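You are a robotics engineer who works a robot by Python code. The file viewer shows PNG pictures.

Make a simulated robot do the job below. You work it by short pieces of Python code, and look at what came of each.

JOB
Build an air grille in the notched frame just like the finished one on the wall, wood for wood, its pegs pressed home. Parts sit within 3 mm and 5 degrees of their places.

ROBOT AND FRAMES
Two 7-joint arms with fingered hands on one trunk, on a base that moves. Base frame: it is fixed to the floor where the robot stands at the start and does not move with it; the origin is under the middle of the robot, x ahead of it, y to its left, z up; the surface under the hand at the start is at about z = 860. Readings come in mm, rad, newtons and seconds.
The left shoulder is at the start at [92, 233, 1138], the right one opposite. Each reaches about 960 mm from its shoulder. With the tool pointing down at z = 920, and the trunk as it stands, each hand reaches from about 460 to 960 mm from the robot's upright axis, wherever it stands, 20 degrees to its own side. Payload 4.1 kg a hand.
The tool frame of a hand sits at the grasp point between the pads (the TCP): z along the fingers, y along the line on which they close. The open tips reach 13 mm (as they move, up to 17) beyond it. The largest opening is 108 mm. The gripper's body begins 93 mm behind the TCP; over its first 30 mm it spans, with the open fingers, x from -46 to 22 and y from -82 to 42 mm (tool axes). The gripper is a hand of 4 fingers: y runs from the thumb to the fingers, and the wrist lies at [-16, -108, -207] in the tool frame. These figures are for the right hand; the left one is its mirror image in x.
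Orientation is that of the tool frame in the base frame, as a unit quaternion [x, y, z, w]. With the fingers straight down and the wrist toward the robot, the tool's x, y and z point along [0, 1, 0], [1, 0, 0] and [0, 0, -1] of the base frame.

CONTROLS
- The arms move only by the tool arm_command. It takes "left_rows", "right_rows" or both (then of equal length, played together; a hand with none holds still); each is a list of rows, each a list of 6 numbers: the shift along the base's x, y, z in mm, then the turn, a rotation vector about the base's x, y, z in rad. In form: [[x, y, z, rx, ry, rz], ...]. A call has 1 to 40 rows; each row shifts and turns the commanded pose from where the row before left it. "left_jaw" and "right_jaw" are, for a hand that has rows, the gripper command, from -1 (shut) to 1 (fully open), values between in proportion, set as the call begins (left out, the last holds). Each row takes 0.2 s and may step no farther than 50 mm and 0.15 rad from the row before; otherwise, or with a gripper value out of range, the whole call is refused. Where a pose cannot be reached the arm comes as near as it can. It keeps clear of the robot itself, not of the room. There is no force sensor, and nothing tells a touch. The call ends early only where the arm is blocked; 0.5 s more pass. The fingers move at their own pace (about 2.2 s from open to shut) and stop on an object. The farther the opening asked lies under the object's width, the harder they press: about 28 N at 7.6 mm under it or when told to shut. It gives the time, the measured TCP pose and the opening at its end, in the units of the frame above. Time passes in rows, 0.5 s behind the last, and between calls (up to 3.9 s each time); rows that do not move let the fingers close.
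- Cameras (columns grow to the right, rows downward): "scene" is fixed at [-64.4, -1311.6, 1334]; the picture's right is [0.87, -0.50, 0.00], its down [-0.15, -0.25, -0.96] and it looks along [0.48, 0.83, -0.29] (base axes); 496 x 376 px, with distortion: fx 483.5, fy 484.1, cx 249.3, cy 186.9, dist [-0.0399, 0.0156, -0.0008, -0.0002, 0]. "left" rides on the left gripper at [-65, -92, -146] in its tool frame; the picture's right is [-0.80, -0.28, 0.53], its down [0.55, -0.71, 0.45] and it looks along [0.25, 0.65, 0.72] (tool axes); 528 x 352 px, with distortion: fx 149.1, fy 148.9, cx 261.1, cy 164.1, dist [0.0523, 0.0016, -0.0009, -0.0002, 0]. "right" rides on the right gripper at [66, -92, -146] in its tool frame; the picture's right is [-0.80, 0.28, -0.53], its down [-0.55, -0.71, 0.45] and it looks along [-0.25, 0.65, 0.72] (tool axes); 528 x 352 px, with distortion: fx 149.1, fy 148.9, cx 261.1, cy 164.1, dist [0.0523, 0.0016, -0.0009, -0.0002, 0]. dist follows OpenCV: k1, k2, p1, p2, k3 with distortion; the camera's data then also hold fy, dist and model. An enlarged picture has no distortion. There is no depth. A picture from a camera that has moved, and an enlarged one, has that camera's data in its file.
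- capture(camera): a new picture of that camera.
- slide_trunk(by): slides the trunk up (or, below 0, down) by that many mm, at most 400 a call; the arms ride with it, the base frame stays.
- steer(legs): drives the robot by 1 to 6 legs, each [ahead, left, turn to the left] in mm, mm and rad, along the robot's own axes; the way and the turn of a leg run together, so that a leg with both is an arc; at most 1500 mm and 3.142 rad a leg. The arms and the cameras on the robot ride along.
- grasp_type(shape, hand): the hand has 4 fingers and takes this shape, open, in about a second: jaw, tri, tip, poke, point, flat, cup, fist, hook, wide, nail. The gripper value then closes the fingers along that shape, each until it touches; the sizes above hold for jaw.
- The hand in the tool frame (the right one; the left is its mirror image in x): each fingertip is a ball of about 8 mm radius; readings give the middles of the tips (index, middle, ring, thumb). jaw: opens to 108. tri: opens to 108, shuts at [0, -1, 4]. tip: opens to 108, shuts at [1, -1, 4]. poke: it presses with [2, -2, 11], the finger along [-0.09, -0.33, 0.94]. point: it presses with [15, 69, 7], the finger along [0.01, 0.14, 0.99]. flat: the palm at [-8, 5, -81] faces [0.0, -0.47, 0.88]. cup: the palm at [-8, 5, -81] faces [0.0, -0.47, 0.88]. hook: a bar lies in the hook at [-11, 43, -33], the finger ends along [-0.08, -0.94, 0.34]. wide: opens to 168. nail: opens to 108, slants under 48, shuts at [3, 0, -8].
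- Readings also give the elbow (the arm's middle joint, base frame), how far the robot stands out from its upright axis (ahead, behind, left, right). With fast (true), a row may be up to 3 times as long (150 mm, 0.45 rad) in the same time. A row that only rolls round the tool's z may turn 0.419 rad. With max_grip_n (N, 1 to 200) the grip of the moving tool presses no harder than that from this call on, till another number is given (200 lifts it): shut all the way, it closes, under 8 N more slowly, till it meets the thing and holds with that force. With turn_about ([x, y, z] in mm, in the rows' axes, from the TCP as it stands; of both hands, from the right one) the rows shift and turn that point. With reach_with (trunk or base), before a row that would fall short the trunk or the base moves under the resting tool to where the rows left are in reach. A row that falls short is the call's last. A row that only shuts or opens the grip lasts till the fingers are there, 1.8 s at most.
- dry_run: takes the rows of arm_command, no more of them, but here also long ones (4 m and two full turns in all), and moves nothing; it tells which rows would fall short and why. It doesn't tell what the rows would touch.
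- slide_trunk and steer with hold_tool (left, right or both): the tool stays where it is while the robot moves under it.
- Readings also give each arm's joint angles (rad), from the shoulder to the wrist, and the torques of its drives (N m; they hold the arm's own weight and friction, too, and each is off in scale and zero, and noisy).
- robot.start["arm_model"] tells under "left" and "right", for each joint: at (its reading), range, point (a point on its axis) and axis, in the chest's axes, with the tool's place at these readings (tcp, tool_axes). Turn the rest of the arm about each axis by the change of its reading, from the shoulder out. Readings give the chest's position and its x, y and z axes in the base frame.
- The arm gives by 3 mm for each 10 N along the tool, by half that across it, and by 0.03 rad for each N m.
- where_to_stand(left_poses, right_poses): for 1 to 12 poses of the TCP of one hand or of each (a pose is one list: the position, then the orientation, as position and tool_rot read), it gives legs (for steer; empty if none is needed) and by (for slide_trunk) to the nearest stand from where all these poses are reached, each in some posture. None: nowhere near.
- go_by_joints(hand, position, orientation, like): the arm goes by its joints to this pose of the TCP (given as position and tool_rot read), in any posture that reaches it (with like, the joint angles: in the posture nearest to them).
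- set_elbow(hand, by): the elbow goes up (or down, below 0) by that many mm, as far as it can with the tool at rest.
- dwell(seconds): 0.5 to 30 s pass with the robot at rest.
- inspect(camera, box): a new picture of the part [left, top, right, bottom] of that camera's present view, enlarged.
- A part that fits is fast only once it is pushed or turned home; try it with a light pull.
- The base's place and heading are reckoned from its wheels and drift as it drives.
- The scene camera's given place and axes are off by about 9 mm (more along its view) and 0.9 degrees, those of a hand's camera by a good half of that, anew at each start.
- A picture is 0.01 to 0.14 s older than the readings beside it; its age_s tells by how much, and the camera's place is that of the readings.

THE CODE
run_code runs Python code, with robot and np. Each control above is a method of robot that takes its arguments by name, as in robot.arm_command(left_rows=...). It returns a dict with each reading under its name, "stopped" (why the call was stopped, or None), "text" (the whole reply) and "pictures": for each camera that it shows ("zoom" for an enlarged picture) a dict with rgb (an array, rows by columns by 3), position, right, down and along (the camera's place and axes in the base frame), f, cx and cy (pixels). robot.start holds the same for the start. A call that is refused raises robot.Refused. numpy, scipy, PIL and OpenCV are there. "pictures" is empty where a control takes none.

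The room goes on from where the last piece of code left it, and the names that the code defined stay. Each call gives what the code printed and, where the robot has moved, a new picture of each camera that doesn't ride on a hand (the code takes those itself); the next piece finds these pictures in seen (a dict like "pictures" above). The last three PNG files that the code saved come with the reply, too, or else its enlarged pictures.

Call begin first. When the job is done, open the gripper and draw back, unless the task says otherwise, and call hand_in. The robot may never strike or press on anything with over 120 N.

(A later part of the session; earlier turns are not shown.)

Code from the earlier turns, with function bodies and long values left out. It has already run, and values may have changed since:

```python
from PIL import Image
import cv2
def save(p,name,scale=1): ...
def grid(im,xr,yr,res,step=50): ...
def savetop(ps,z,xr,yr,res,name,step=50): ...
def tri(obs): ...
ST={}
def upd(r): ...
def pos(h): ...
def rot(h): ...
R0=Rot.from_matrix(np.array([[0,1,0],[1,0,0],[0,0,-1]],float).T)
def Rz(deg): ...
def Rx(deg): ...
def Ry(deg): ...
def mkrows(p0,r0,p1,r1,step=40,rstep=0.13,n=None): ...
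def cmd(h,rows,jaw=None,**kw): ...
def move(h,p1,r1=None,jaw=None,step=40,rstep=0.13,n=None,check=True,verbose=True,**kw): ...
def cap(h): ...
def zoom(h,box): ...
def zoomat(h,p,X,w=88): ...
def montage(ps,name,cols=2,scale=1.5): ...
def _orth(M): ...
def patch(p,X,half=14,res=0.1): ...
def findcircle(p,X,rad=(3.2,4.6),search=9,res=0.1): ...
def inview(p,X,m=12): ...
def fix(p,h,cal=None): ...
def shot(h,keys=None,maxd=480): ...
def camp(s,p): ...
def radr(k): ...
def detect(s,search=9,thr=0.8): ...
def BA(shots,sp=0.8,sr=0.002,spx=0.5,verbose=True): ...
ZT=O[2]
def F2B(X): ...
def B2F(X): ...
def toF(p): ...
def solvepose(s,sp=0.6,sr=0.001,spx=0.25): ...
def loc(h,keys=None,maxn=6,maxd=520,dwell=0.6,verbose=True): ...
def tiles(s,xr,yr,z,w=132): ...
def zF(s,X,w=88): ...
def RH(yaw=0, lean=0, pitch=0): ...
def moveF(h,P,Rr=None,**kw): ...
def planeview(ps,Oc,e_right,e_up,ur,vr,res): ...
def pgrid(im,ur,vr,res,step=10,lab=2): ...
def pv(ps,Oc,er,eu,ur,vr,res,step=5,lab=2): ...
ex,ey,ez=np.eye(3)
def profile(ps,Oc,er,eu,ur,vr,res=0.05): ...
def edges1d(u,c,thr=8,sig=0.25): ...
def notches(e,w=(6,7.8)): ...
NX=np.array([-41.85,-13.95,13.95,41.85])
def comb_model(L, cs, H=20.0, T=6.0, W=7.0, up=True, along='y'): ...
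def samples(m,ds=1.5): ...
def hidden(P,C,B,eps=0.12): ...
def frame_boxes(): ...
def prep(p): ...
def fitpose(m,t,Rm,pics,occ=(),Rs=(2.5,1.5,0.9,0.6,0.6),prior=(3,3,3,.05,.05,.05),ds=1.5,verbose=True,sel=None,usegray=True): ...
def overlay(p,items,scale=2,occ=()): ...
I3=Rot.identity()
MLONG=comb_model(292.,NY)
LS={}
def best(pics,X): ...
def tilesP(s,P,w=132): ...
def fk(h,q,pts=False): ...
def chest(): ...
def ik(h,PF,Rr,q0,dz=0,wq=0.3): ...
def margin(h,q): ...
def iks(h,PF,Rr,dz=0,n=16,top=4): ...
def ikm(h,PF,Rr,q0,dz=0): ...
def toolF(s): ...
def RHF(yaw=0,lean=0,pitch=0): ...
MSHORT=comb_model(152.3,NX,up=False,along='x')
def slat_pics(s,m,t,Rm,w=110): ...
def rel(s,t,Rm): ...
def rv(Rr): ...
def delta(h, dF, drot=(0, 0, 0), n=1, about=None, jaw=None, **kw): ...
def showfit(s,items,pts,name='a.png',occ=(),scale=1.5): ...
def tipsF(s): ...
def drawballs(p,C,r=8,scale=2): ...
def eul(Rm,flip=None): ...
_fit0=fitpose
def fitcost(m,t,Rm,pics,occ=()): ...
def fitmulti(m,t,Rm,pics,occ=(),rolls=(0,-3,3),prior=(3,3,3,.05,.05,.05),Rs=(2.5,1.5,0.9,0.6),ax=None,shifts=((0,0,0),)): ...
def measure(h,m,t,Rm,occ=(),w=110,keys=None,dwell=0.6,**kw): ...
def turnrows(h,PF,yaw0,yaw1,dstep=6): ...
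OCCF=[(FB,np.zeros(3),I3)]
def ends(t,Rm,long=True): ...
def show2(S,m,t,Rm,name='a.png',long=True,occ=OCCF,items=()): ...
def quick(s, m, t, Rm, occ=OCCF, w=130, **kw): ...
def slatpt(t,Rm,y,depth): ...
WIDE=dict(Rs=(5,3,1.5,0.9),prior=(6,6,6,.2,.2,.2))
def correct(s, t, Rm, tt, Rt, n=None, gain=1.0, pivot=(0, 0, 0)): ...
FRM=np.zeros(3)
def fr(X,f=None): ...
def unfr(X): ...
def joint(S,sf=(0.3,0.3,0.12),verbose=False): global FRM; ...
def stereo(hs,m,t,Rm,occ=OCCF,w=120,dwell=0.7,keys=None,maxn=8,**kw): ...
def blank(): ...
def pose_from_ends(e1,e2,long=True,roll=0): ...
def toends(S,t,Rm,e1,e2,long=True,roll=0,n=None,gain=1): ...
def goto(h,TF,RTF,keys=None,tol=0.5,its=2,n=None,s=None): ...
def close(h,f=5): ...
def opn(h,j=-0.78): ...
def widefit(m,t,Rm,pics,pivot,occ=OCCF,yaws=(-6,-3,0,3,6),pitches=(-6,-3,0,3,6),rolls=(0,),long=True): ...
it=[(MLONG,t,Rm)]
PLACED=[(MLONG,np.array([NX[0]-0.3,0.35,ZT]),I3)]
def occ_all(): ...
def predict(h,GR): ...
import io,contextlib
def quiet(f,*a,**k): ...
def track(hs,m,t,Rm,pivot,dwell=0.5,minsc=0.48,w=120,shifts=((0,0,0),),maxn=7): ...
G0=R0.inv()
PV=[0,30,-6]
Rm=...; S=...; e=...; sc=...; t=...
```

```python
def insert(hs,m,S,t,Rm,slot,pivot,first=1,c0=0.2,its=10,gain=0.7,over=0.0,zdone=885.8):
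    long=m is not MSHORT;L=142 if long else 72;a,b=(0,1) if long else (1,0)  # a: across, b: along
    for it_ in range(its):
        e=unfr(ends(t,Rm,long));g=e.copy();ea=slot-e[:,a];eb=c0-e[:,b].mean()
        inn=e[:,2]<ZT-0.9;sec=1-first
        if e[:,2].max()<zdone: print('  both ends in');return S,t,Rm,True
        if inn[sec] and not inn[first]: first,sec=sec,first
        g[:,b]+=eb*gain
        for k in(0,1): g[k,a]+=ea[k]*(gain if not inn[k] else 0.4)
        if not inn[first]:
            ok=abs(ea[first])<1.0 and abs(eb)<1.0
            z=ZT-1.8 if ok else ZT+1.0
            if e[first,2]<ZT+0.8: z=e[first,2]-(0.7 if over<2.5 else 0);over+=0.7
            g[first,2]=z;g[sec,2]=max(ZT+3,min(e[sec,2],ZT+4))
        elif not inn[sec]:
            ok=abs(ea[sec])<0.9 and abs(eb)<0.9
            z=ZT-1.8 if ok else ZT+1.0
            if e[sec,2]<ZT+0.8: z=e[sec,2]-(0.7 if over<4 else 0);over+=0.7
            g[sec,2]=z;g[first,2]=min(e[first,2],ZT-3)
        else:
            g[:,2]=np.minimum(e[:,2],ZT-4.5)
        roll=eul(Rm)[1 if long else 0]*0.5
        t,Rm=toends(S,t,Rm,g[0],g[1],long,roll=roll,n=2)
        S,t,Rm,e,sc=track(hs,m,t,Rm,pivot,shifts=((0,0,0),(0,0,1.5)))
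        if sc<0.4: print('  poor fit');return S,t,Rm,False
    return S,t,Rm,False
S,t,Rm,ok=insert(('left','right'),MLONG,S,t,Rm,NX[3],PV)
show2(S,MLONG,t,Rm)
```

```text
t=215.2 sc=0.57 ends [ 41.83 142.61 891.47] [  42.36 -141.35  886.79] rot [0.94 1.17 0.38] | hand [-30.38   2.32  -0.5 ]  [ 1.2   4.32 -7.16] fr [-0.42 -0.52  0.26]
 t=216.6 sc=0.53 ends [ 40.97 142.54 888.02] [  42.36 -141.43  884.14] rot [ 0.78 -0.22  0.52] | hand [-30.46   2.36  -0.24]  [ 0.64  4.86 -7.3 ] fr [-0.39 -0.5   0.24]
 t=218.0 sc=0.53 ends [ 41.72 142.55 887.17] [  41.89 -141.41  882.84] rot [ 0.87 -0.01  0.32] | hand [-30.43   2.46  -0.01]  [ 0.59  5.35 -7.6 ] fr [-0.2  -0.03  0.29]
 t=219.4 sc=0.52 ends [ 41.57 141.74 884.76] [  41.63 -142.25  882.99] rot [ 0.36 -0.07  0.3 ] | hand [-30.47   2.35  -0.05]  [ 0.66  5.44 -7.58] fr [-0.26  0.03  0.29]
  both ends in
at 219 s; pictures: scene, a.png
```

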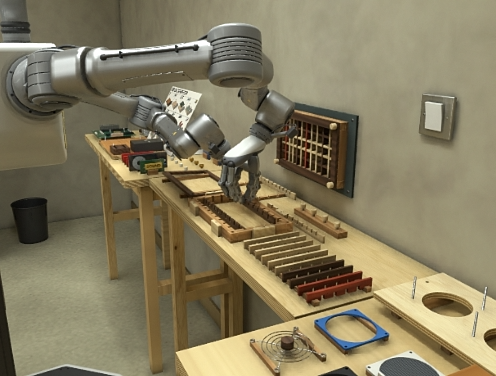

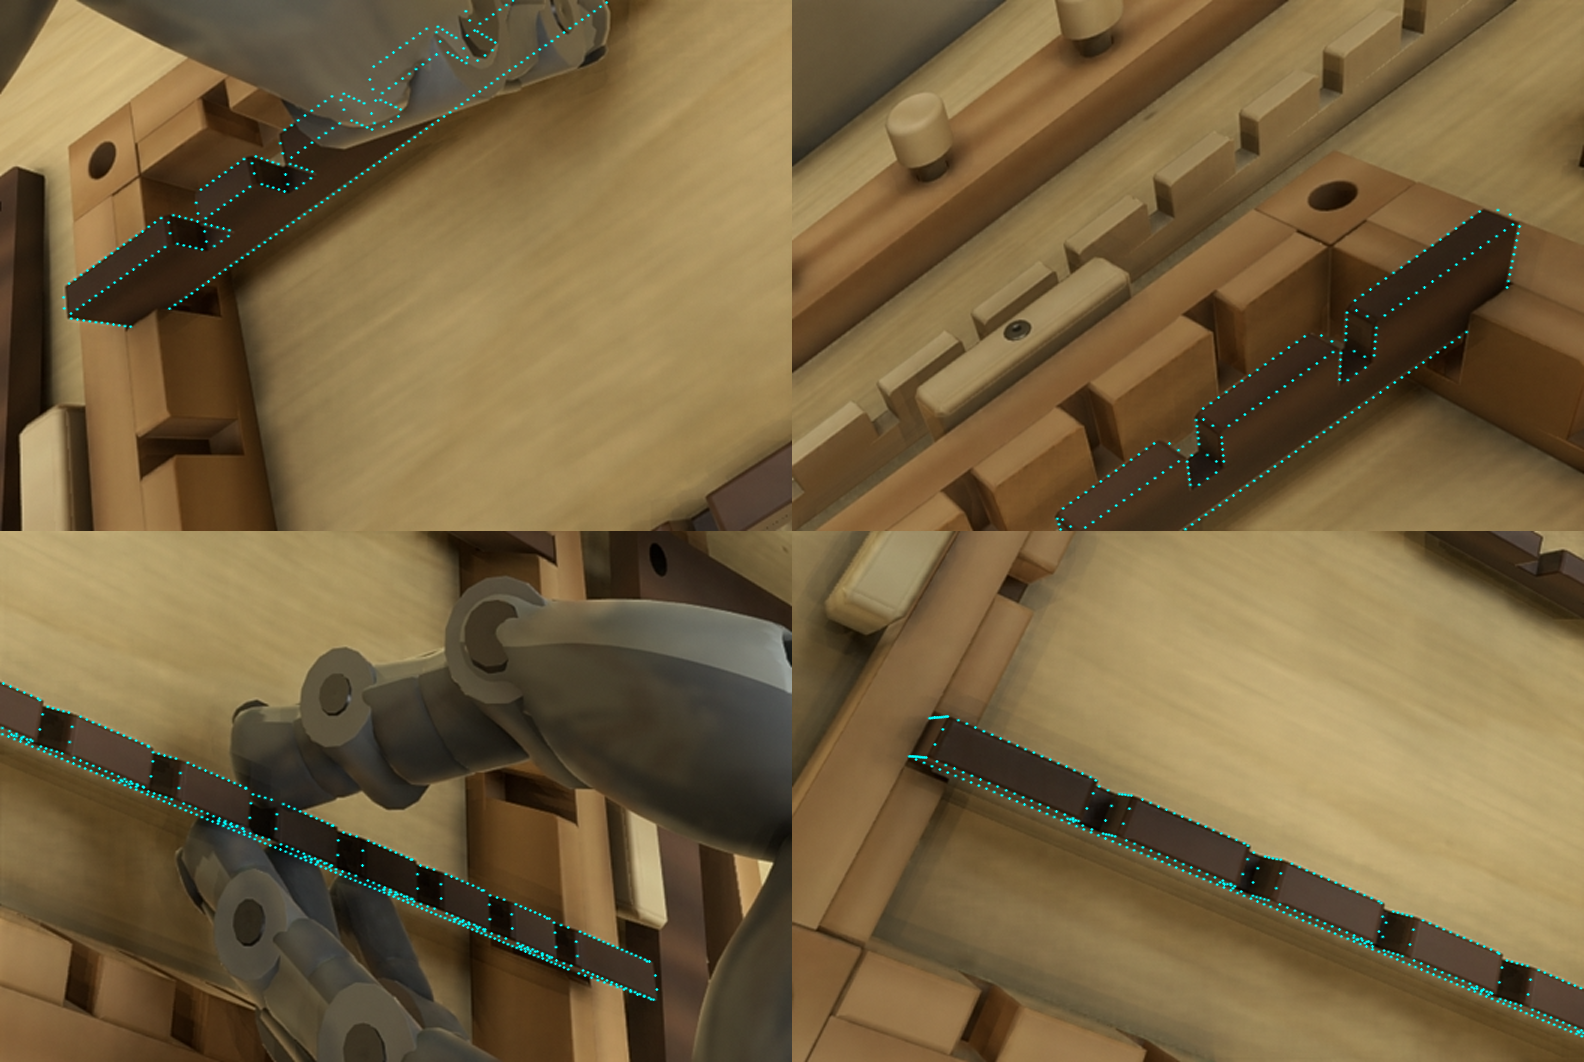

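```python
delta('left',[0,0,-11],n=5)
S,t,Rm,e,sc=track(('left','right'),MLONG,t+[0,0,-11],Rm,PV,shifts=((0,0,0),(0,0,2)))
opn('left');delta('left',[0,0,30],n=4)
moveF('left',[20,240,985],RH(-25))
S,t,Rm,e,sc=track(('left','right'),MLONG,fr([NX[3],0,ZT]),I3,PV,shifts=((0,0,0),(0,0,2)))
PLACED.append((MLONG,unfr(t),I3));blank()
```

```text
t=221.4 sc=0.51 ends [ 41.72 141.27 872.05] [  41.67 -142.71  874.84] rot [-0.56 -0.44  0.29] | hand [-30.19   2.35  -0.44]  [ 0.28  4.58 -7.56] fr [-0.25 -0.02  0.3 ]
  opened 11.5 [[-8.3, 13.7, 4.7], [9.0, 12.4, 4.5], [28.2, 14.0, 0.4], [0.1, -14.5, 3.0]]
left at [588.6  52.8 982.9] err [-1.68 -1.14 -2.1 ] rot err deg [-0.2  -0.12  0.13] gap 11.4
 t=227.0 sc=0.63 ends [ 40.51 142.34 868.44] [  40.44 -141.66  868.76] rot [-0.07  3.84  0.22] | hand [-206.9   122.67   94.47]  [  3.67  -0.94 -24.96] fr [-0.07 -0.05  0.23]
at 227 s; pictures: scene, a.png
```

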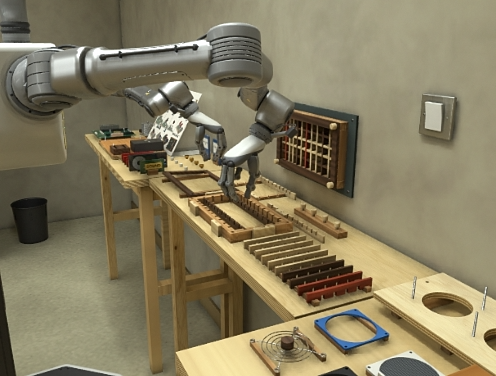

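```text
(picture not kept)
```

```python
PLACED[-1]=(MLONG,np.array([NX[3],0.35,ZT]),I3)
moveF('left',[30,330,1020],RH(-25))
rows=turnrows('right',[40,-200,990],180,60,7);print(robot.dry_run(right_rows=rows)['text'][:80]);cmd('right',rows)
moveF('right',[110,-260,960],RH(20));print(ST['right_elbow'],ST['right_joint angles'])
sa=loc('right');tiles(sa,(100,200),(-270,40),885,120)
moveF('right',[110,-150,940],RH(0));print(ST['right_elbow'],ST['right_joint angles'])
sb=loc('right');tiles(sb,(100,200),(-270,40),885,120);joint([sa,sb],verbose=True)
LS['L4']=fitmulti(MLONG,[119,-110.5,882.3],Rz(180.3),sa['T']+sb['T'],occ=occ_all(),rolls=(0,))
a=pv([sa['F']]+sa['T'],[0,0,882.3],-ey,ex,(30,290),(80,215),0.22,10,2);b=pv([sb['F']]+sb['T'],[0,0,882.3],-ey,ex,(30,290),(80,215),0.22,10,2)
Image.fromarray(np.vstack([a,b])).save('a.png');print(sa['F']['position'],sb['F']['position'])
```

```text
left at [ 606.7  146.4 1020. ] err [-0.79  3.56  0.  ] rot err deg [0.04 0.16 0.13] gap 11.4
every row is in reach
right fingertips at the last pose, as now bent (base frame
right at [ 641.8 -451.3  961.4] err [2.03 0.38 1.4 ] rot err deg [-0.12 -0.34  0.14] gap 18.7
[253.9, -575.8, 1343.6] [1.478, 1.515, -1.998, 1.878, 1.07, -0.332, 0.789]
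loc right ['s3', 'C', 's2', 's1'] d [2.2  0.2  0.04] [ 0.09 -0.08 -0.06] res px [0.08 0.31 0.27 0.05]
right at [ 646.4 -340.5  938.6] err [-2.22  1.54 -1.4 ] rot err deg [ 0.17  0.16 -0.01] gap 18.7
[300.9, -554.2, 1291.4] [1.293, 1.337, -1.761, 2.023, 0.62, -0.82, 1.566]
loc right ['s2', 's3', 'C', 's1'] d [ 0.87 -0.17  0.63] [-0.   -0.09  0.07] res px [0.2  0.11 0.38 0.01]
  frame [-0.08  0.04  0.25] worst 1.7
  fit [ 119.18 -110.51  882.11] rot [ 0.19 -0.66  0.3 ] score 0.524 [0.524]
[   0.93 -230.69 1101.99] [  15.05  -84.91 1080.61]
at 237 s; pictures: scene, a.png
```

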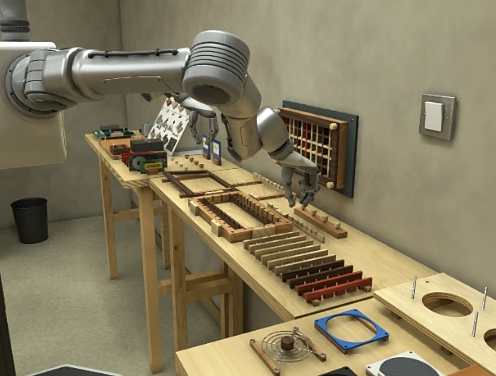

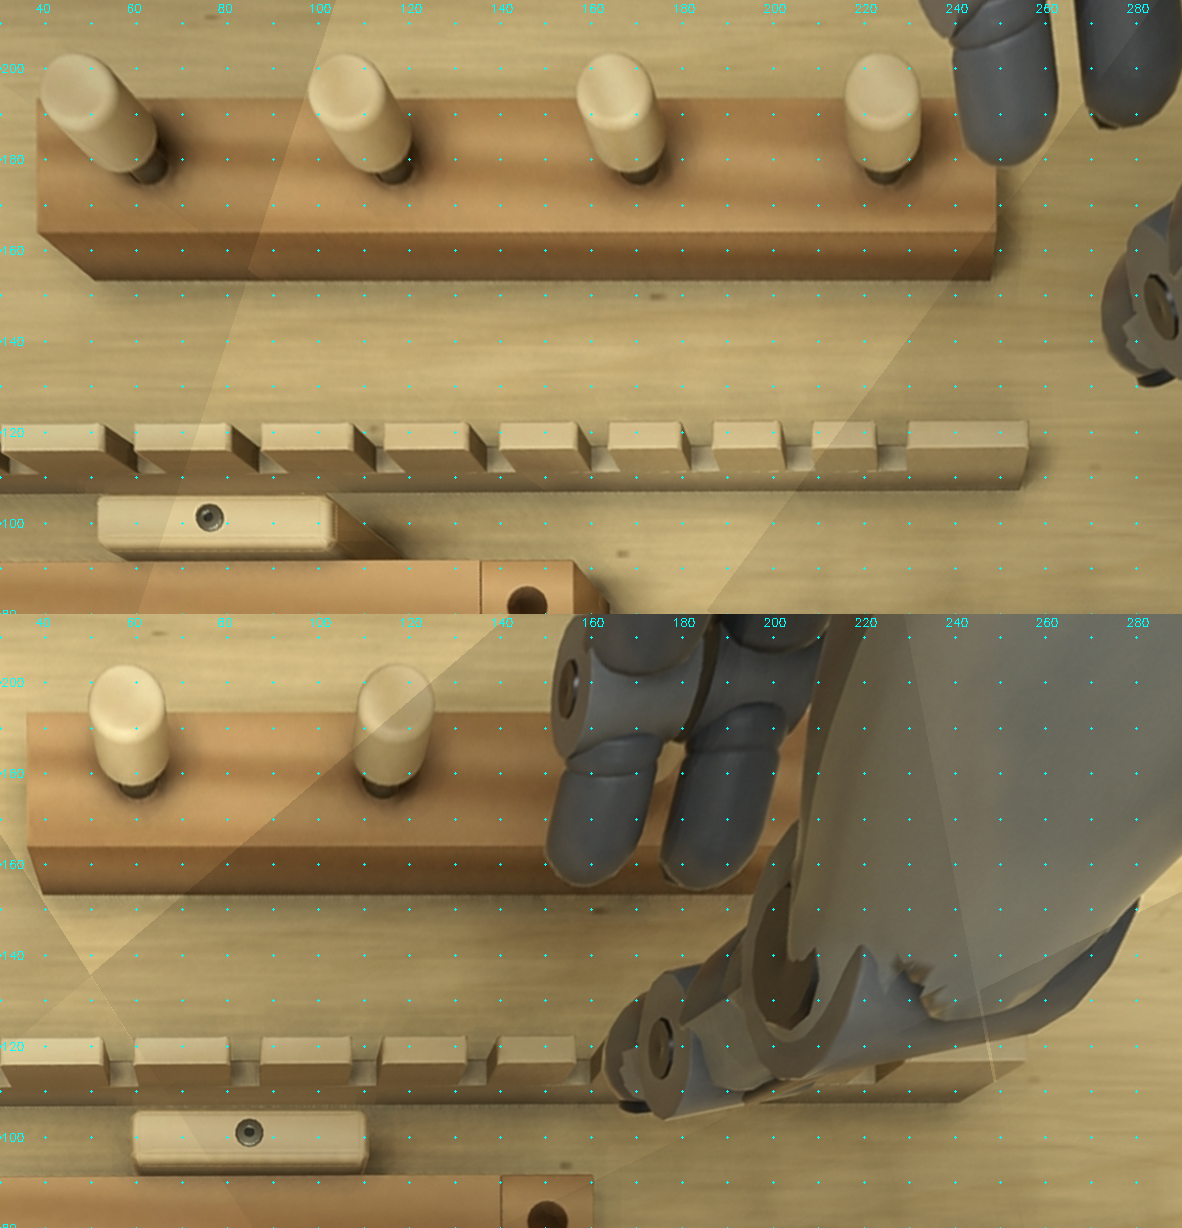

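```python
opn('right',-0.78)
tg=np.array([119.9,-124,876.8]);Rg=RHF(0.3,-4)
s=goto('right',tg+[0,0,22],Rg,its=2,tol=0.6)
print(tipsF(s))
s=goto('right',tg+[0,0,4],Rg,its=1,s=s,n=4)
s=goto('right',tg,Rg,its=1,s=s,n=2);print(tipsF(s))
S,t,Rm,e,sc=track(('right',),MLONG,*LS['L4'],[0,13,-9],dwell=0)
save(zF(S[0],tg,100),'a.png',1.5)
```

```text
opened 13.6 [[8.6, 14.4, 4.0], [-8.7, 14.1, 3.8], [-26.5, -7.3, -60.0], [0.0, -14.8, 4.0]]
  goto right [ 120.18 -123.71  899.17] err [0.28 0.29 0.37] [0.06 0.35 0.3 ] s2Cs1 elbow z 1269.1
[[ 134.14 -114.96  894.1 ]
 [ 134.04 -132.26  894.3 ]
 [ 117.73 -150.3   959.52]
 [ 105.12 -123.86  896.3 ]]
  goto right [ 119.29 -126.63  879.88] err [-0.61 -2.63 -0.92] [-0.19  0.05 -0.26] s2C elbow z 1256.7
  goto right [ 120.7  -123.85  877.31] err [0.8  0.15 0.51] [ 0.31 -0.08 -0.17] s2C elbow z 1253.9
[[ 134.77 -115.19  872.38]
 [ 134.53 -132.49  872.51]
 [ 117.58 -150.68  937.53]
 [ 105.66 -123.86  874.33]]
 t=246.4 sc=0.45(wide) ends [ 118.65 -252.71  862.61] [118.91  31.29 862.44] rot [-0.03 -0.25  0.17] | hand [13.51 -1.79 -4.67]  [ -0.55   6.55 179.82] fr [-0.1  -0.06  0.22]
at 246 s; pictures: scene, a.png
```

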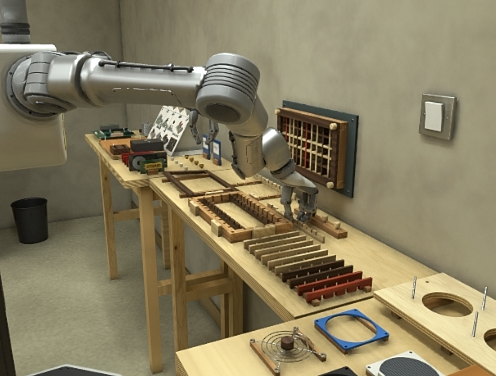

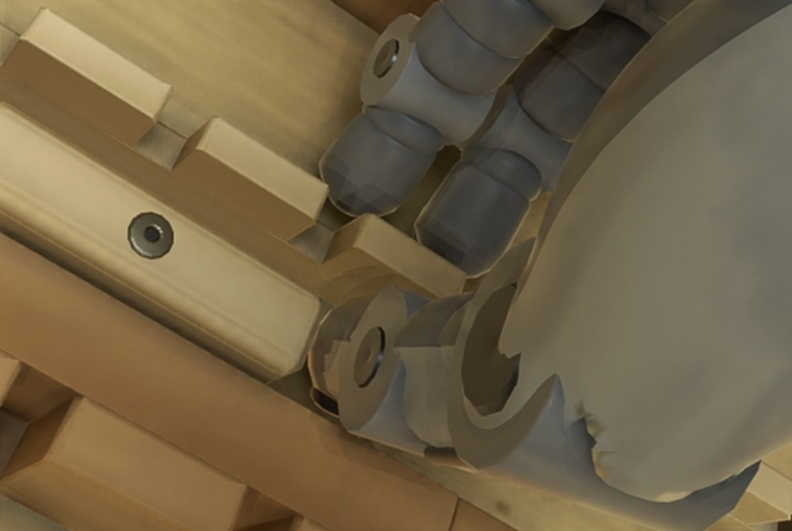

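```python
def track(hs,m,t,Rm,pivot,dwell=0.5,minsc=0.42,w=120,shifts=((0,0,0),),maxn=7):
    if dwell: upd(robot.dwell(seconds=dwell))
    S=[loc(h,dwell=0,verbose=False,maxn=maxn) for h in hs];quiet(joint,S);pics=[];occ=occ_all();long=m is not MSHORT
    for s in S: pics+=slat_pics(s,m,np.array(t,float),Rm,w)
    t1,R1=quiet(fitmulti,m,t,Rm,pics,occ=occ,rolls=(0,),shifts=shifts,Rs=(3.5,2,1.2,0.7),prior=(5,5,5,.1,.1,.1));sc=fitcost(m,t1,R1,pics,occ);tag=''
    if sc<minsc:
        t2,R2=quiet(widefit,m,t,Rm,pics,pivot,occ,(-3,-1.5,0,1.5,3),(-4,-2,0,2,4),(0,),long);s2=fitcost(m,t2,R2,pics,occ);tag='(wide)'
        if s2>sc: t1,R1,sc=t2,R2,s2
    e=unfr(ends(t1,R1,long));a,b=rel(S[0],t1,R1);q=R0*b
    if not long: q=q*Rz(90)
    print(f" t={ST['clock']} sc={sc:.2f}{tag} ends",e[0],e[1],'rot',eul(R1),'| hand',a,eul(q),'fr',FRM)
    return S,t1,R1,e,sc
close('right',6)
PV=[0,13,-9]
S,t,Rm,e,sc=track(('right',),MLONG,t,Rm,PV)
delta('right',[1,0,40],n=7)
S,t,Rm,e,sc=track(('right',),MLONG,t+[1,0,40],Rm,PV);print(Rm.inv().apply(tipsF(S[0])-t))
S,t,Rm,e,sc=track(('right',),MLONG,t,Rm,PV,dwell=2)
show2(S,MLONG,t,Rm)
```

```text
closed 2.9 [[9.7, 6.9, 5.1], [-9.1, 7.3, 4.0], [-27.3, -5.7, -69.2], [1.6, -11.1, 3.2]]
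 t=248.8 sc=0.39(wide) ends [ 116.84 -252.49  863.45] [114.45  31.5  862.97] rot [-0.14  7.38  0.69] | hand [13.61 -2.26 -5.09] [-0.47  3.47  0.56] fr [-0.05 -0.18  0.22]
 t=251.2 sc=0.46 ends [ 119.09 -251.71  903.52] [116.03  32.25 900.01] rot [-0.74  4.53  0.83] | hand [13.68 -2.61 -4.7 ] [-1.08  0.59  0.63] fr [-0.03 -0.09  0.24]
[[-9.57  3.9  -9.78]
 [-9.75 22.72 -9.03]
 [ 3.92 42.   65.88]
 [ 8.54 11.84 -8.22]]
 t=253.2 sc=0.45 ends [ 119.54 -251.67  902.78] [114.59  32.28 901.31] rot [-0.36  6.22  1.24] | hand [13.71 -2.55 -5.09] [-0.72  2.27  1.04] fr [-0.02 -0.04  0.26]
at 253 s; pictures: scene, a.png
```

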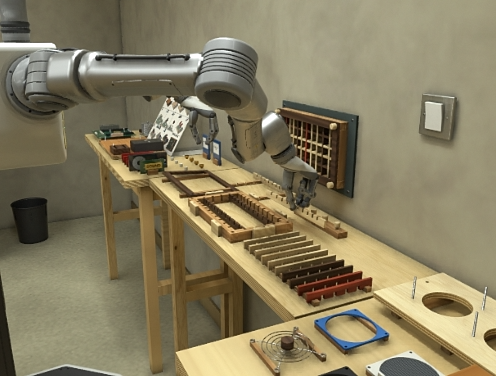

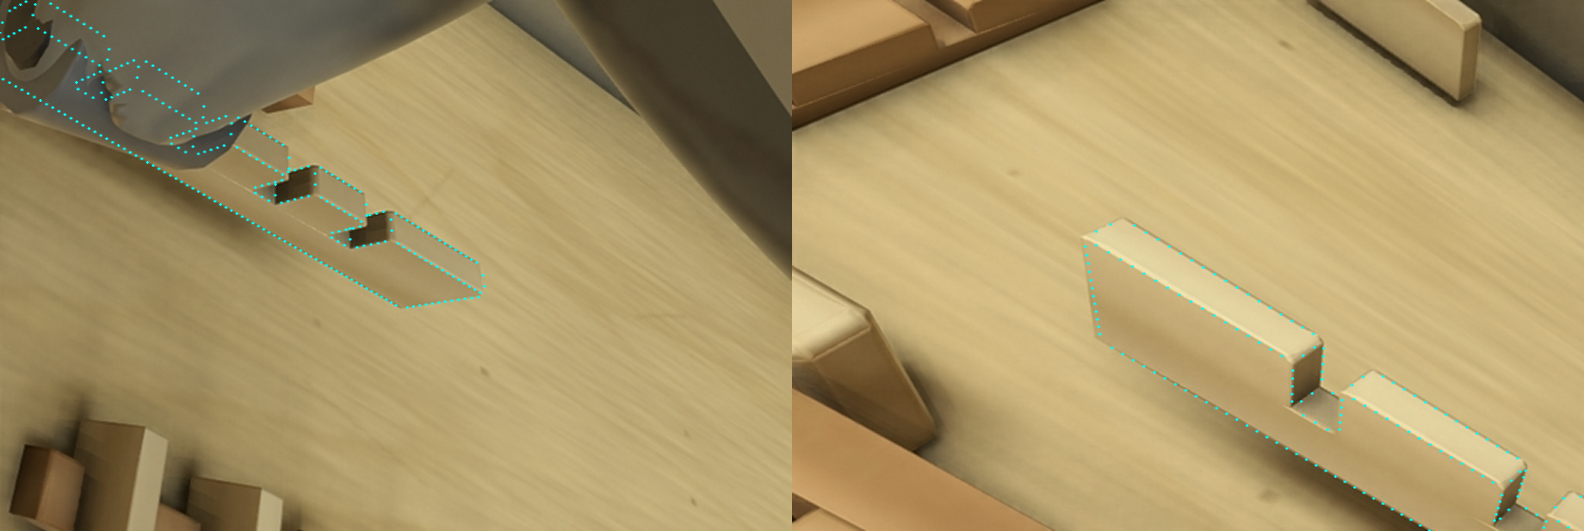

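```python
GR=rel(S[0],t,Rm)
moveF('right',[90,-110,955],RH(5),step=15)
moveF('right',[15,-20,965],RH(25),step=25,rstep=0.08)
rows=turnrows('right',[5,13,960],25,180);txt=robot.dry_run(right_rows=rows)['text'];print(txt[:60])
if 'every row' in txt:
    r=cmd('right',rows);print(r['right_joint angles'],B2F(r['right_elbow']))
    moveF('left',[40,255,975],RH(-30))
    t,Rm=predict('right',GR)
    S,t,Rm,e,sc=track(('right','left'),MLONG,t,Rm,PV,dwell=0)
    if sc>0.42:
        t,Rm=toends(S,t,Rm,[NX[2],142.2,899],[NX[2],-141.8,897])
        S,t,Rm,e,sc=track(('right','left'),MLONG,t,Rm,PV)
    show2(S,MLONG,t,Rm)
```

```text
right at [ 632.4 -299.4  956.6] err [0.5  1.16 1.6 ] rot err deg [ 0.   -0.49  0.42] gap 2.7
right at [ 563.  -207.3  964.9] err [-1.38 -2.48 -0.1 ] rot err deg [-0.5   0.49 -0.18] gap 2.8
every row is in reach
right fingertips at the last pose, as 
[1.484, 0.815, -1.52, 1.614, 2.217, -1.592, -2.051] [ -96.93 -221.64 1286.2 ]
left at [611.5  66.1 975.3] err [ 0.07 -1.18  0.3 ] rot err deg [ 0.21 -0.41 -0.1 ] gap 11.4
 t=263.6 sc=0.52 ends [  6.83 143.81 946.13] [  10.14 -140.13  941.3 ] rot [ 0.99 -2.42  0.9 ] | hand [13.59 -2.79 -5.11] [-0.92  2.16  1.3 ] fr [-0.07  0.01  0.25]
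 t=265.8 sc=0.49 ends [ 11.05 142.58 897.66] [  15.77 -141.37  899.88] rot [-0.42 -2.5   1.21] | hand [13.36 -2.62 -5.59] [-0.07  4.21  2.13] fr [-0.05  0.    0.25]
at 266 s; pictures: scene, a.png
```

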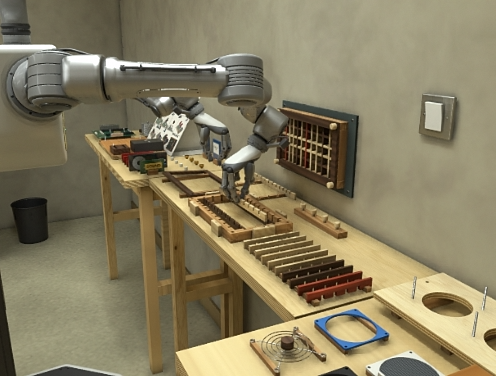

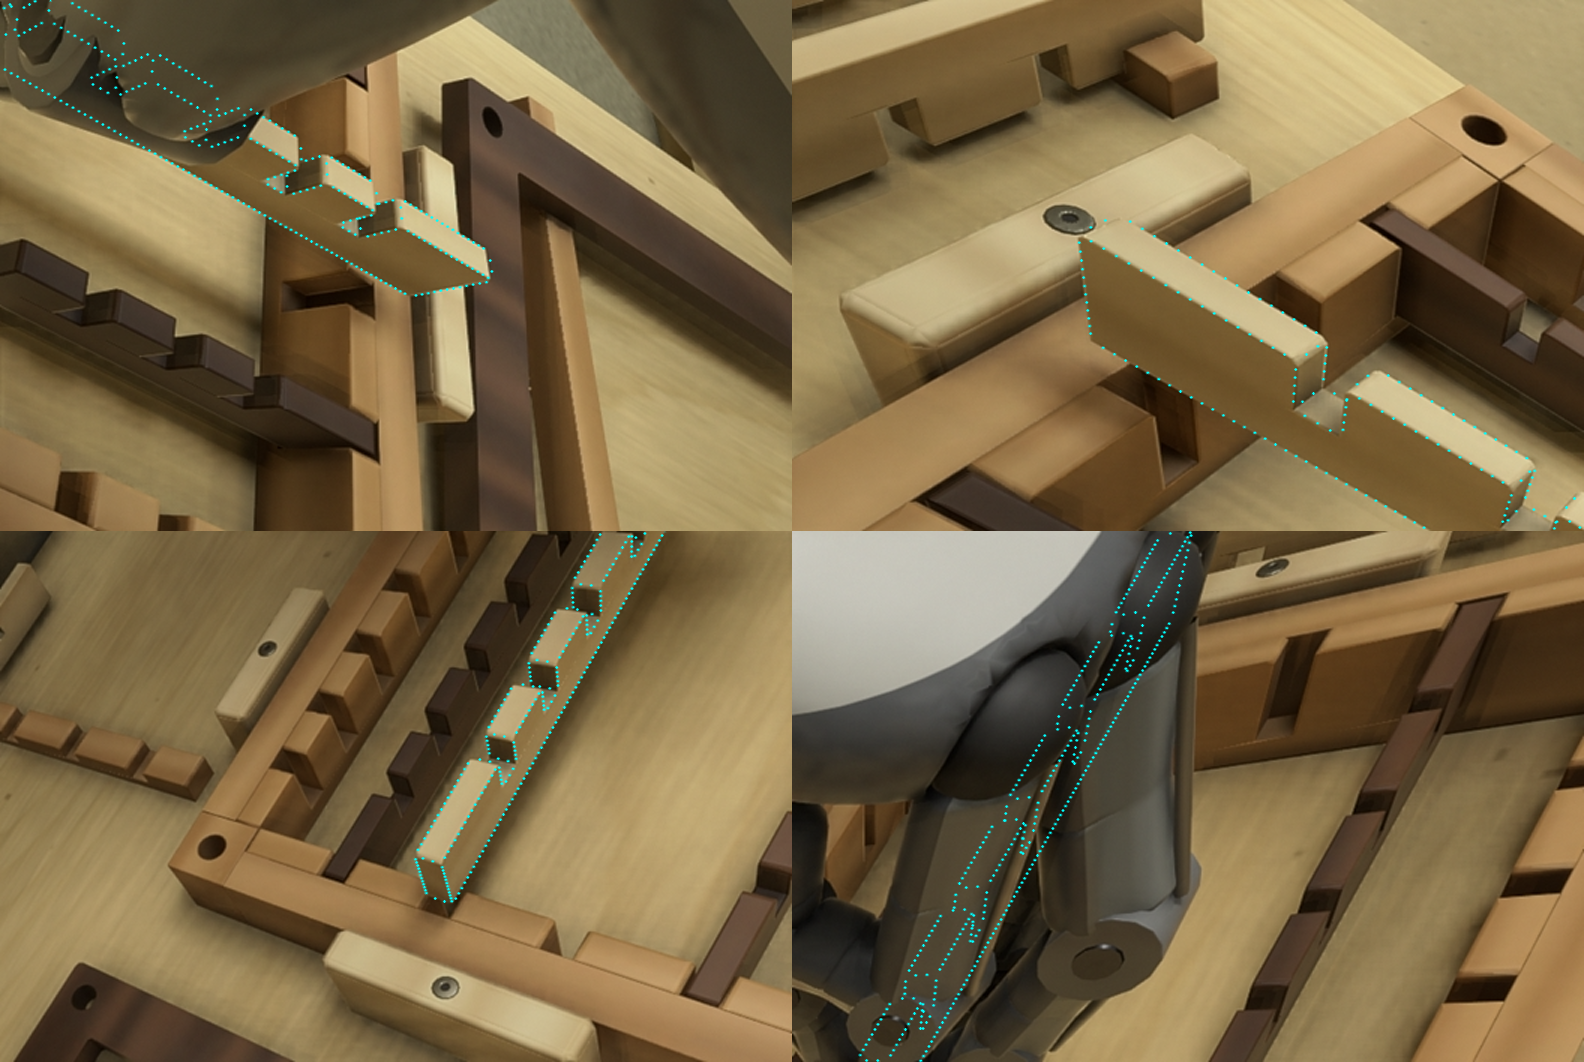

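```python
t,Rm=toends(S,t,Rm,[NX[2],142.2,894],[NX[2],-141.8,891.5],roll=-1)
S,t,Rm,e,sc=track(('right','left'),MLONG,t,Rm,PV)
S,t,Rm,ok=insert(('right','left'),MLONG,S,t,Rm,NX[2],PV)
if ok: blank()
else: show2(S,MLONG,t,Rm)
```

```text
t=267.0 sc=0.50 ends [ 15.15 142.48 895.44] [  12.82 -141.47  890.58] rot [ 0.98 -0.6  -0.22] | hand [13.62 -2.57 -5.39] [-0.69  4.02  1.72] fr [-0.08 -0.02  0.25]
 t=268.4 sc=0.50 ends [ 15.29 142.06 891.6 ] [  14.34 -141.93  888.86] rot [ 0.55 -0.2   0.05] | hand [13.63 -2.58 -5.39] [-0.74  3.95  1.69] fr [-0.07 -0.03  0.25]
 t=269.9 sc=0.49 ends [ 14.38 142.24 891.93] [  12.8  -141.73  888.16] rot [ 0.76 -0.01 -0.03] | hand [13.66 -2.49 -5.12] [-0.93  3.77  1.59] fr [-0.1   0.02  0.29]
 t=271.3 sc=0.49 ends [ 13.27 142.33 893.01] [  14.34 -141.61  887.19] rot [ 1.17 -0.17  0.46] | hand [13.64 -2.63 -5.32] [-0.92  3.76  1.59] fr [-0.04 -0.01  0.24]
 t=272.7 sc=0.49 ends [ 13.51 142.   886.26] [  14.33 -141.99  883.87] rot [0.48 0.22 0.41] | hand [13.55 -2.58 -5.25] [-0.95  3.81  1.58] fr [-0.06 -0.01  0.25]
 t=274.1 sc=0.49 ends [ 14.48 142.36 884.21] [  14.45 -141.64  884.6 ] rot [-0.08 -0.23  0.24] | hand [13.5  -2.57 -5.32] [-1.06  4.1   1.42] fr [-0.06 -0.01  0.25]
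  both ends in
at 274 s; pictures: scene, a.png
```

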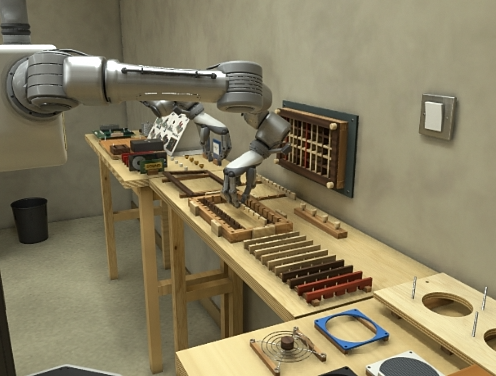

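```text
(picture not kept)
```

```python
delta('right',[-0.3,0,-8],n=4)
S,t,Rm,e,sc=track(('right','left'),MLONG,t+[0,0,-8],Rm,PV,shifts=((0,0,0),(0,0,2)))
opn('right');delta('right',[0,0,30],n=4)
moveF('right',[-10,-60,970],RH(180))
S,t,Rm,e,sc=track(('right','left'),MLONG,fr([NX[2],0,ZT]),I3,PV,shifts=((0,0,0),(0,0,2)))
PLACED.append((MLONG,np.array([NX[2],0.3,ZT]),I3))
moveF('left',[110,470,990],RH(-45))
rows=turnrows('right',[20,0,975],180,20,7);print(robot.dry_run(right_rows=rows)['text'][:80]);cmd('right',rows)
moveF('right',[120,240,950],RH(0,10));print(ST['right_elbow'],ST['right_joint angles'])
print(robot.dry_run(right_rows=mkrows(pos('right'),rot('right'),F2B([225,245,882.]),RH(0,29)))['text']);blank()
```

```text
t=275.9 sc=0.48 ends [ 13.66 142.96 875.72] [  14.09 -141.04  876.36] rot [-0.13 -0.99  0.33] | hand [13.43 -2.66 -5.53] [-1.03  4.85  1.48] fr [-0.1  -0.07  0.24]
  opened 12.9 [[10.2, 13.5, 4.9], [-8.9, 14.0, 4.0], [-27.0, -7.9, -60.7], [1.0, -15.1, 3.4]]
right at [ 535.3 -241.   971.9] err [-0.95  1.68  1.9 ] rot err deg [-0.24  0.09 -0.01] gap 12.9
 t=280.8 sc=0.59 ends [ 13.66 143.07 868.68] [  13.8  -140.93  868.66] rot [ 0.   -0.51  0.27] | hand [-59.65 -26.48  82.  ] [-0.13  0.28  0.44] fr [-0.07 -0.02  0.24]
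left at [698.  276.3 992.5] err [-0.49  0.35  2.5 ] rot err deg [-0.29  0.14 -0.04] gap 11.4
every row is in reach
right fingertips at the last pose, as now bent (base frame
right at [691.   44.7 950.1] err [ 1.04 -1.19  0.1 ] rot err deg [-0.34  0.03  0.19] gap 12.9
[468.6, -283.5, 1210.0] [1.421, 0.471, -1.635, 1.738, 0.569, -1.388, 1.894]
every row is in reach
right fingertips at the last pose, as now bent (base frame): [[808.0, 52.0, 884.0], [807.0, 33.0, 885.0], [755.0, 19.0, 931.0], [782.0, 44.0, 872.0]]
at 290 s; pictures: scene, a.png
```

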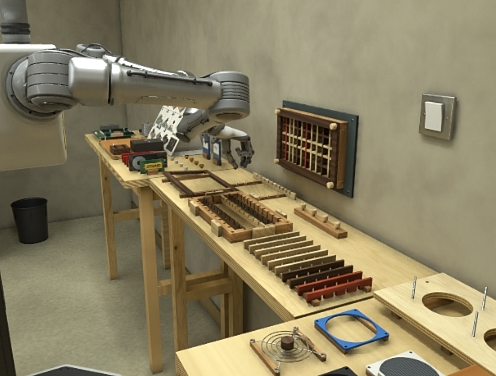

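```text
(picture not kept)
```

```python
moveF('right',[200,245,915],RH(0,29),step=20,rstep=0.07);print(ST['right_elbow'],ST['right_joint angles'])
moveF('left',[160,450,935],RH(-55,0))
sR=loc('right');sL=loc('left');joint([sR,sL])
T,RT=toolF(sR);print(T,eul(RT*R0.inv()),tipsF(sR),sL['F']['position'])
z=zF(sL,T+[0,0,25],80)
t,Rm=fitmulti(MLONG,[228,204.5,886.4],Rz(180),slat_pics(sR,MLONG,np.array([228,204.5,886.4]),Rz(180))+slat_pics(sL,MLONG,np.array([228,204.5,886.4]),Rz(180)),rolls=(0,))
a=pv([sL['F'],z],[0,T[1]+9,0],ex,ez,(150,270),(860,1010),0.2,5,2);b=pv([sL['F'],z],[0,T[1]-9,0],ex,ez,(150,270),(860,1010),0.2,5,2)
Image.fromarray(np.hstack([a,b])).save('a.png');save(sR['raw'],'b.png',1.5)
```

```text
right at [768.   44.9 913.7] err [-2.1   0.46 -1.3 ] rot err deg [0.23 0.05 0.15] gap 12.9
[461.0, -258.9, 1164.4] [1.33, 0.367, -1.763, 1.436, 0.159, -1.288, 2.039]
left at [749.1 250.2 932.9] err [ 2.38 -1.79 -2.1 ] rot err deg [ 0.25 -0.05  0.36] gap 11.4
loc right [] d [0. 0. 0.] [0. 0. 0.] res px []
loc left ['s6', 'A', 's1'] d [-0.04 -0.41 -0.84] [0.05 0.05 0.07] res px [0.06 0.12 0.06]
[198.22 245.98 913.26] [  0.21 -28.83  -0.03] [[212.4  256.18 915.52]
 [212.42 237.07 916.48]
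 [162.04 218.78 962.53]
 [186.63 247.01 903.01]] [  50.73  486.86 1085.83]
  fit [229.4  202.61 884.39] rot [-0.33 -1.25 -0.38] score 0.513 [0.513]
at 294 s; pictures: scene, a.png, b.png
```

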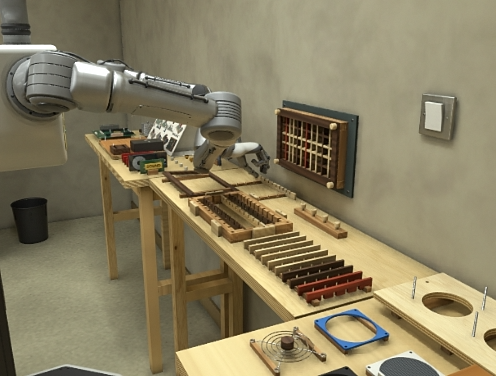

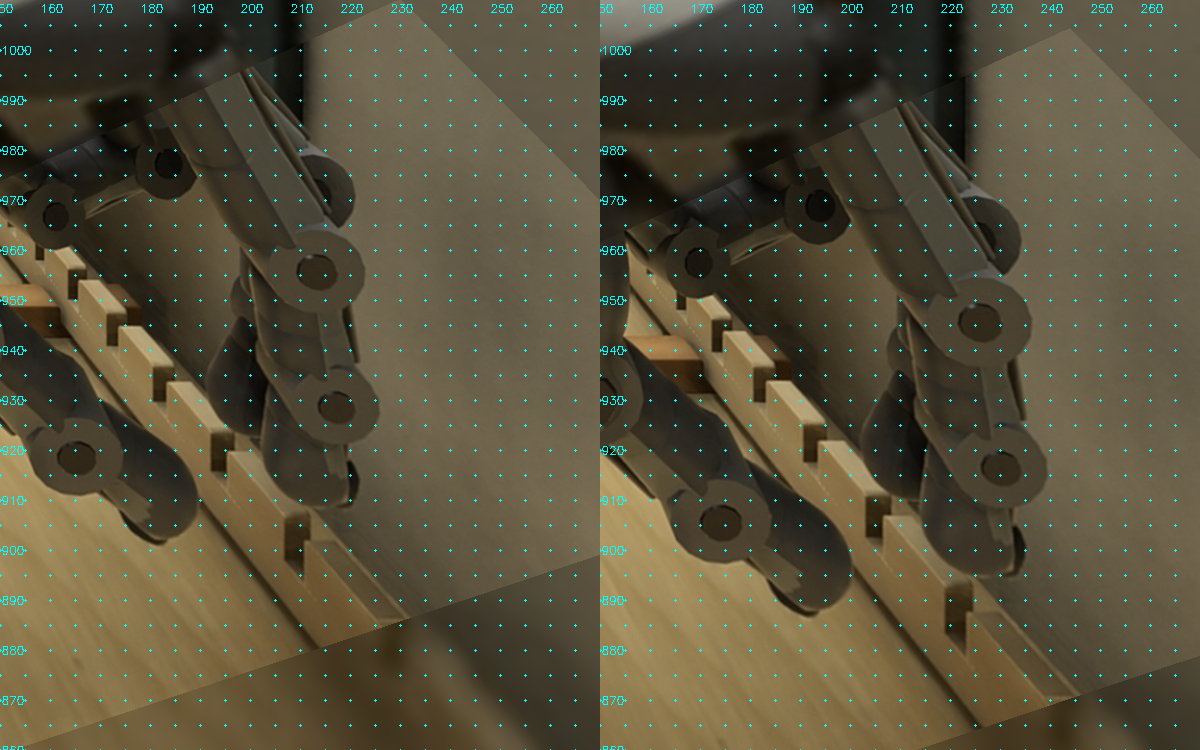

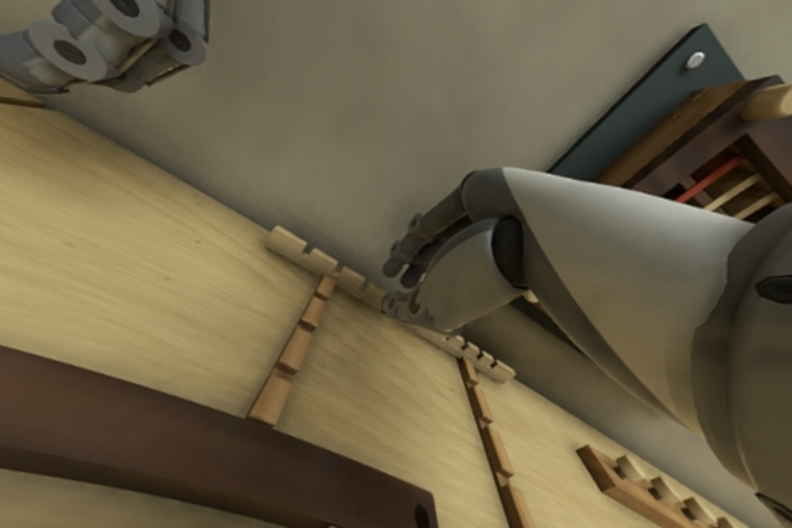

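```python
L3=np.array([228,204.5,886.4])
def relto(h,m,t0,Rm0,true=None,prior=(4,4,4,.01,.03,.01)):
    s=loc(h,verbose=False,keys=[]);pics=slat_pics(s,m,np.array(t0,float),Rm0,110)
    t1,R1=quiet(fitmulti,m,t0,Rm0,pics,rolls=(0,),shifts=((0,0,0),(1.5,-1.5,-2)),prior=prior);sc=fitcost(m,t1,R1,pics)
    T,RT=toolF(s);dl=(t0 if true is None else true)-t1
    print('  fit off',-dl,eul(R1),round(sc,2),'tool',T+dl,eul(RT*R0.inv()),'tips',(tipsF(s)+dl)[[0,1,3]].round(1).tolist())
    return s,T+dl,RT,tipsF(s)+dl
Rg=RHF(0,32)
def aim(T,RT,tp,fx,fz,fy=245.1,n=3):
    # put the mean of index and middle tip centres at (fx,fy,fz)
    c=tp[:2].mean(0);delta('right',np.array([fx,fy,fz])-c,rv(Rg*RT.inv()),n=n,about=c-T)
s,T,RT,tp=relto('right',MLONG,L3,Rz(180))
aim(T,RT,tp,236,914,n=4)
s,T,RT,tp=relto('right',MLONG,L3,Rz(180))
aim(T,RT,tp,239.3,910,n=2)
s,T,RT,tp=relto('right',MLONG,L3,Rz(180))
sL=loc('left',verbose=False);z=zF(sL,T+[0,0,15],80)
Image.fromarray(pv([sL['F'],z],[0,T[1]+9,0],ex,ez,(180,290),(850,990),0.2,5,2)).save('a.png')
```

```text
fit off [-1.27  0.73 -0.37] [-0.15 -1.97 -0.18] 0.53 tool [199.58 245.26 913.52] [  0.21 -28.82  -0.02] tips [[213.8, 255.5, 915.8], [213.8, 236.4, 916.7], [188.0, 246.3, 903.3]]
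  fit off [-0.93  1.8  -0.82] [-0.06 -1.68 -0.05] 0.61 tool [222.61 245.23 912.34] [  0.06 -31.97  -0.01] tips [[236.7, 255.4, 915.3], [236.6, 236.3, 916.4], [211.6, 246.2, 901.5]]
  fit off [-0.92  1.55  0.27] [-0.09 -2.02 -0.07] 0.59 tool [224.42 243.83 906.62] [  0.02 -32.05  -0.02] tips [[238.5, 254.0, 909.6], [238.4, 234.9, 910.7], [213.4, 244.8, 895.7]]
at 299 s; pictures: scene, a.png
```

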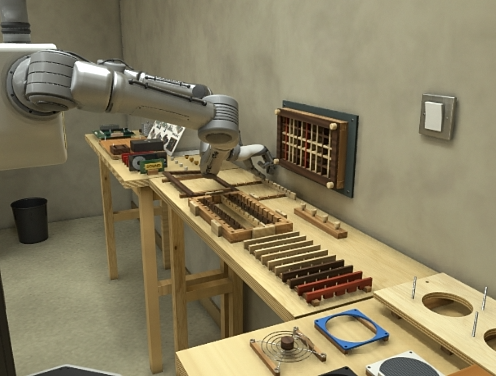

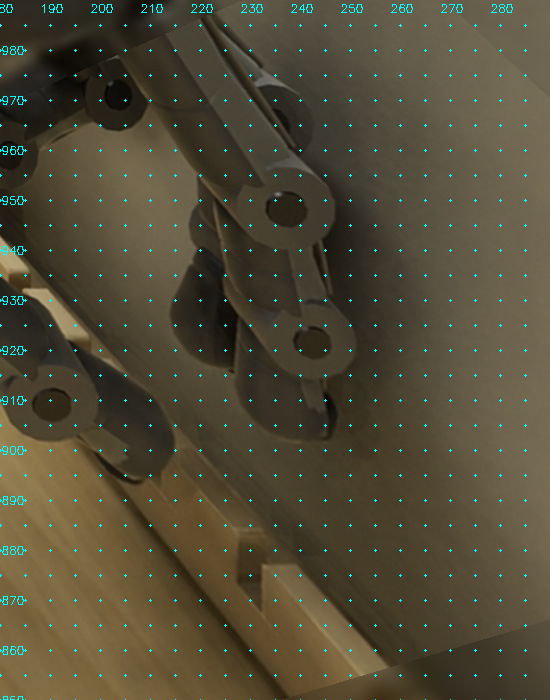

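```python
aim(T,RT,tp,240.2,897,n=4)
s,T,RT,tp=relto('right',MLONG,L3,Rz(180))
aim(T,RT,tp,240.2,887,n=4)
s,T,RT,tp=relto('right',MLONG,L3,Rz(180))
sL=loc('left',verbose=False);z=zF(sL,T+[0,0,15],80)
a=pv([sL['F'],z],[0,T[1]+9,0],ex,ez,(180,290),(850,956),0.2,5,2);b=cv2.resize(zF(s,T,70)['rgb'],None,fx=1.5,fy=1.5)
montage([a,b],'a.png',2,1)
```

```text
fit off [ 2.06  0.42 -2.01] [-0.19 25.75 -0.59] 0.53 tool [222.54 244.72 893.68] [  0.02 -32.05  -0.03] tips [[236.6, 254.9, 896.7], [236.5, 235.8, 897.7], [211.5, 245.7, 882.8]]
  fit off [-1.91  1.87 -0.9 ] [-0.15 -2.64 -0.06] 0.52 tool [229.86 244.34 882.21] [ -0.01 -32.01   0.04] tips [[243.9, 254.5, 885.2], [242.8, 234.4, 885.5], [218.9, 245.3, 871.3]]
at 303 s; pictures: scene, a.png
```

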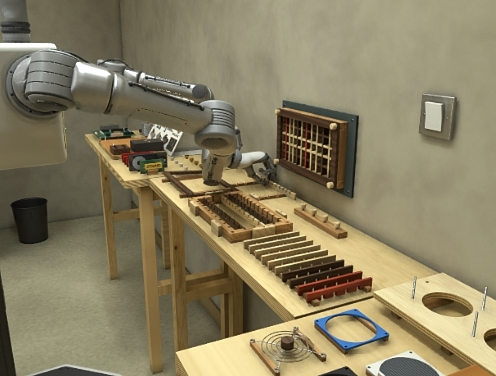

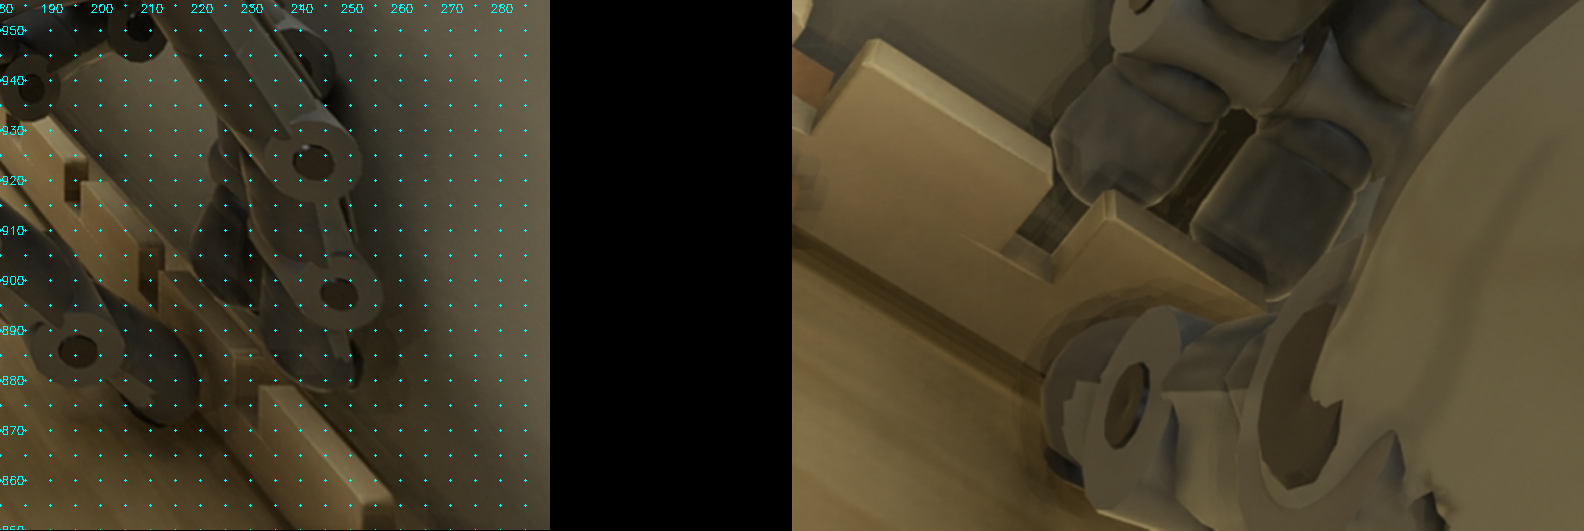

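```python
delta('right',[-2.5,0,0],n=1)
r=cmd('right',[[0]*6],jaw=-0.87,max_grip_n=5);r=cmd('right',[[0]*6]*2);print(r['right_finger_gap'])
delta('right',[0,0,-1.8],n=1)
s,T,RT,tp=relto('right',MLONG,L3,Rz(180))
a=cv2.resize(zF(s,T,70)['rgb'],None,fx=1.5,fy=1.5)
sL=loc('left',verbose=False);z=zF(sL,T+[0,0,15],80)
b=pv([sL['F'],z],[0,T[1]+9,0],ex,ez,(180,290),(850,956),0.2,5,2)
montage([a,b],'a.png',2,1)
```

```text
6.2
  fit off [ 6.19 -1.75 -4.32] [-0.18 22.32 -0.31] 0.44 tool [219.4  247.51 883.85] [ -0.05 -31.96  -0.05] tips [[229.4, 256.3, 885.4], [229.5, 239.0, 885.3], [211.2, 248.0, 874.5]]
at 308 s; pictures: scene, a.png
```

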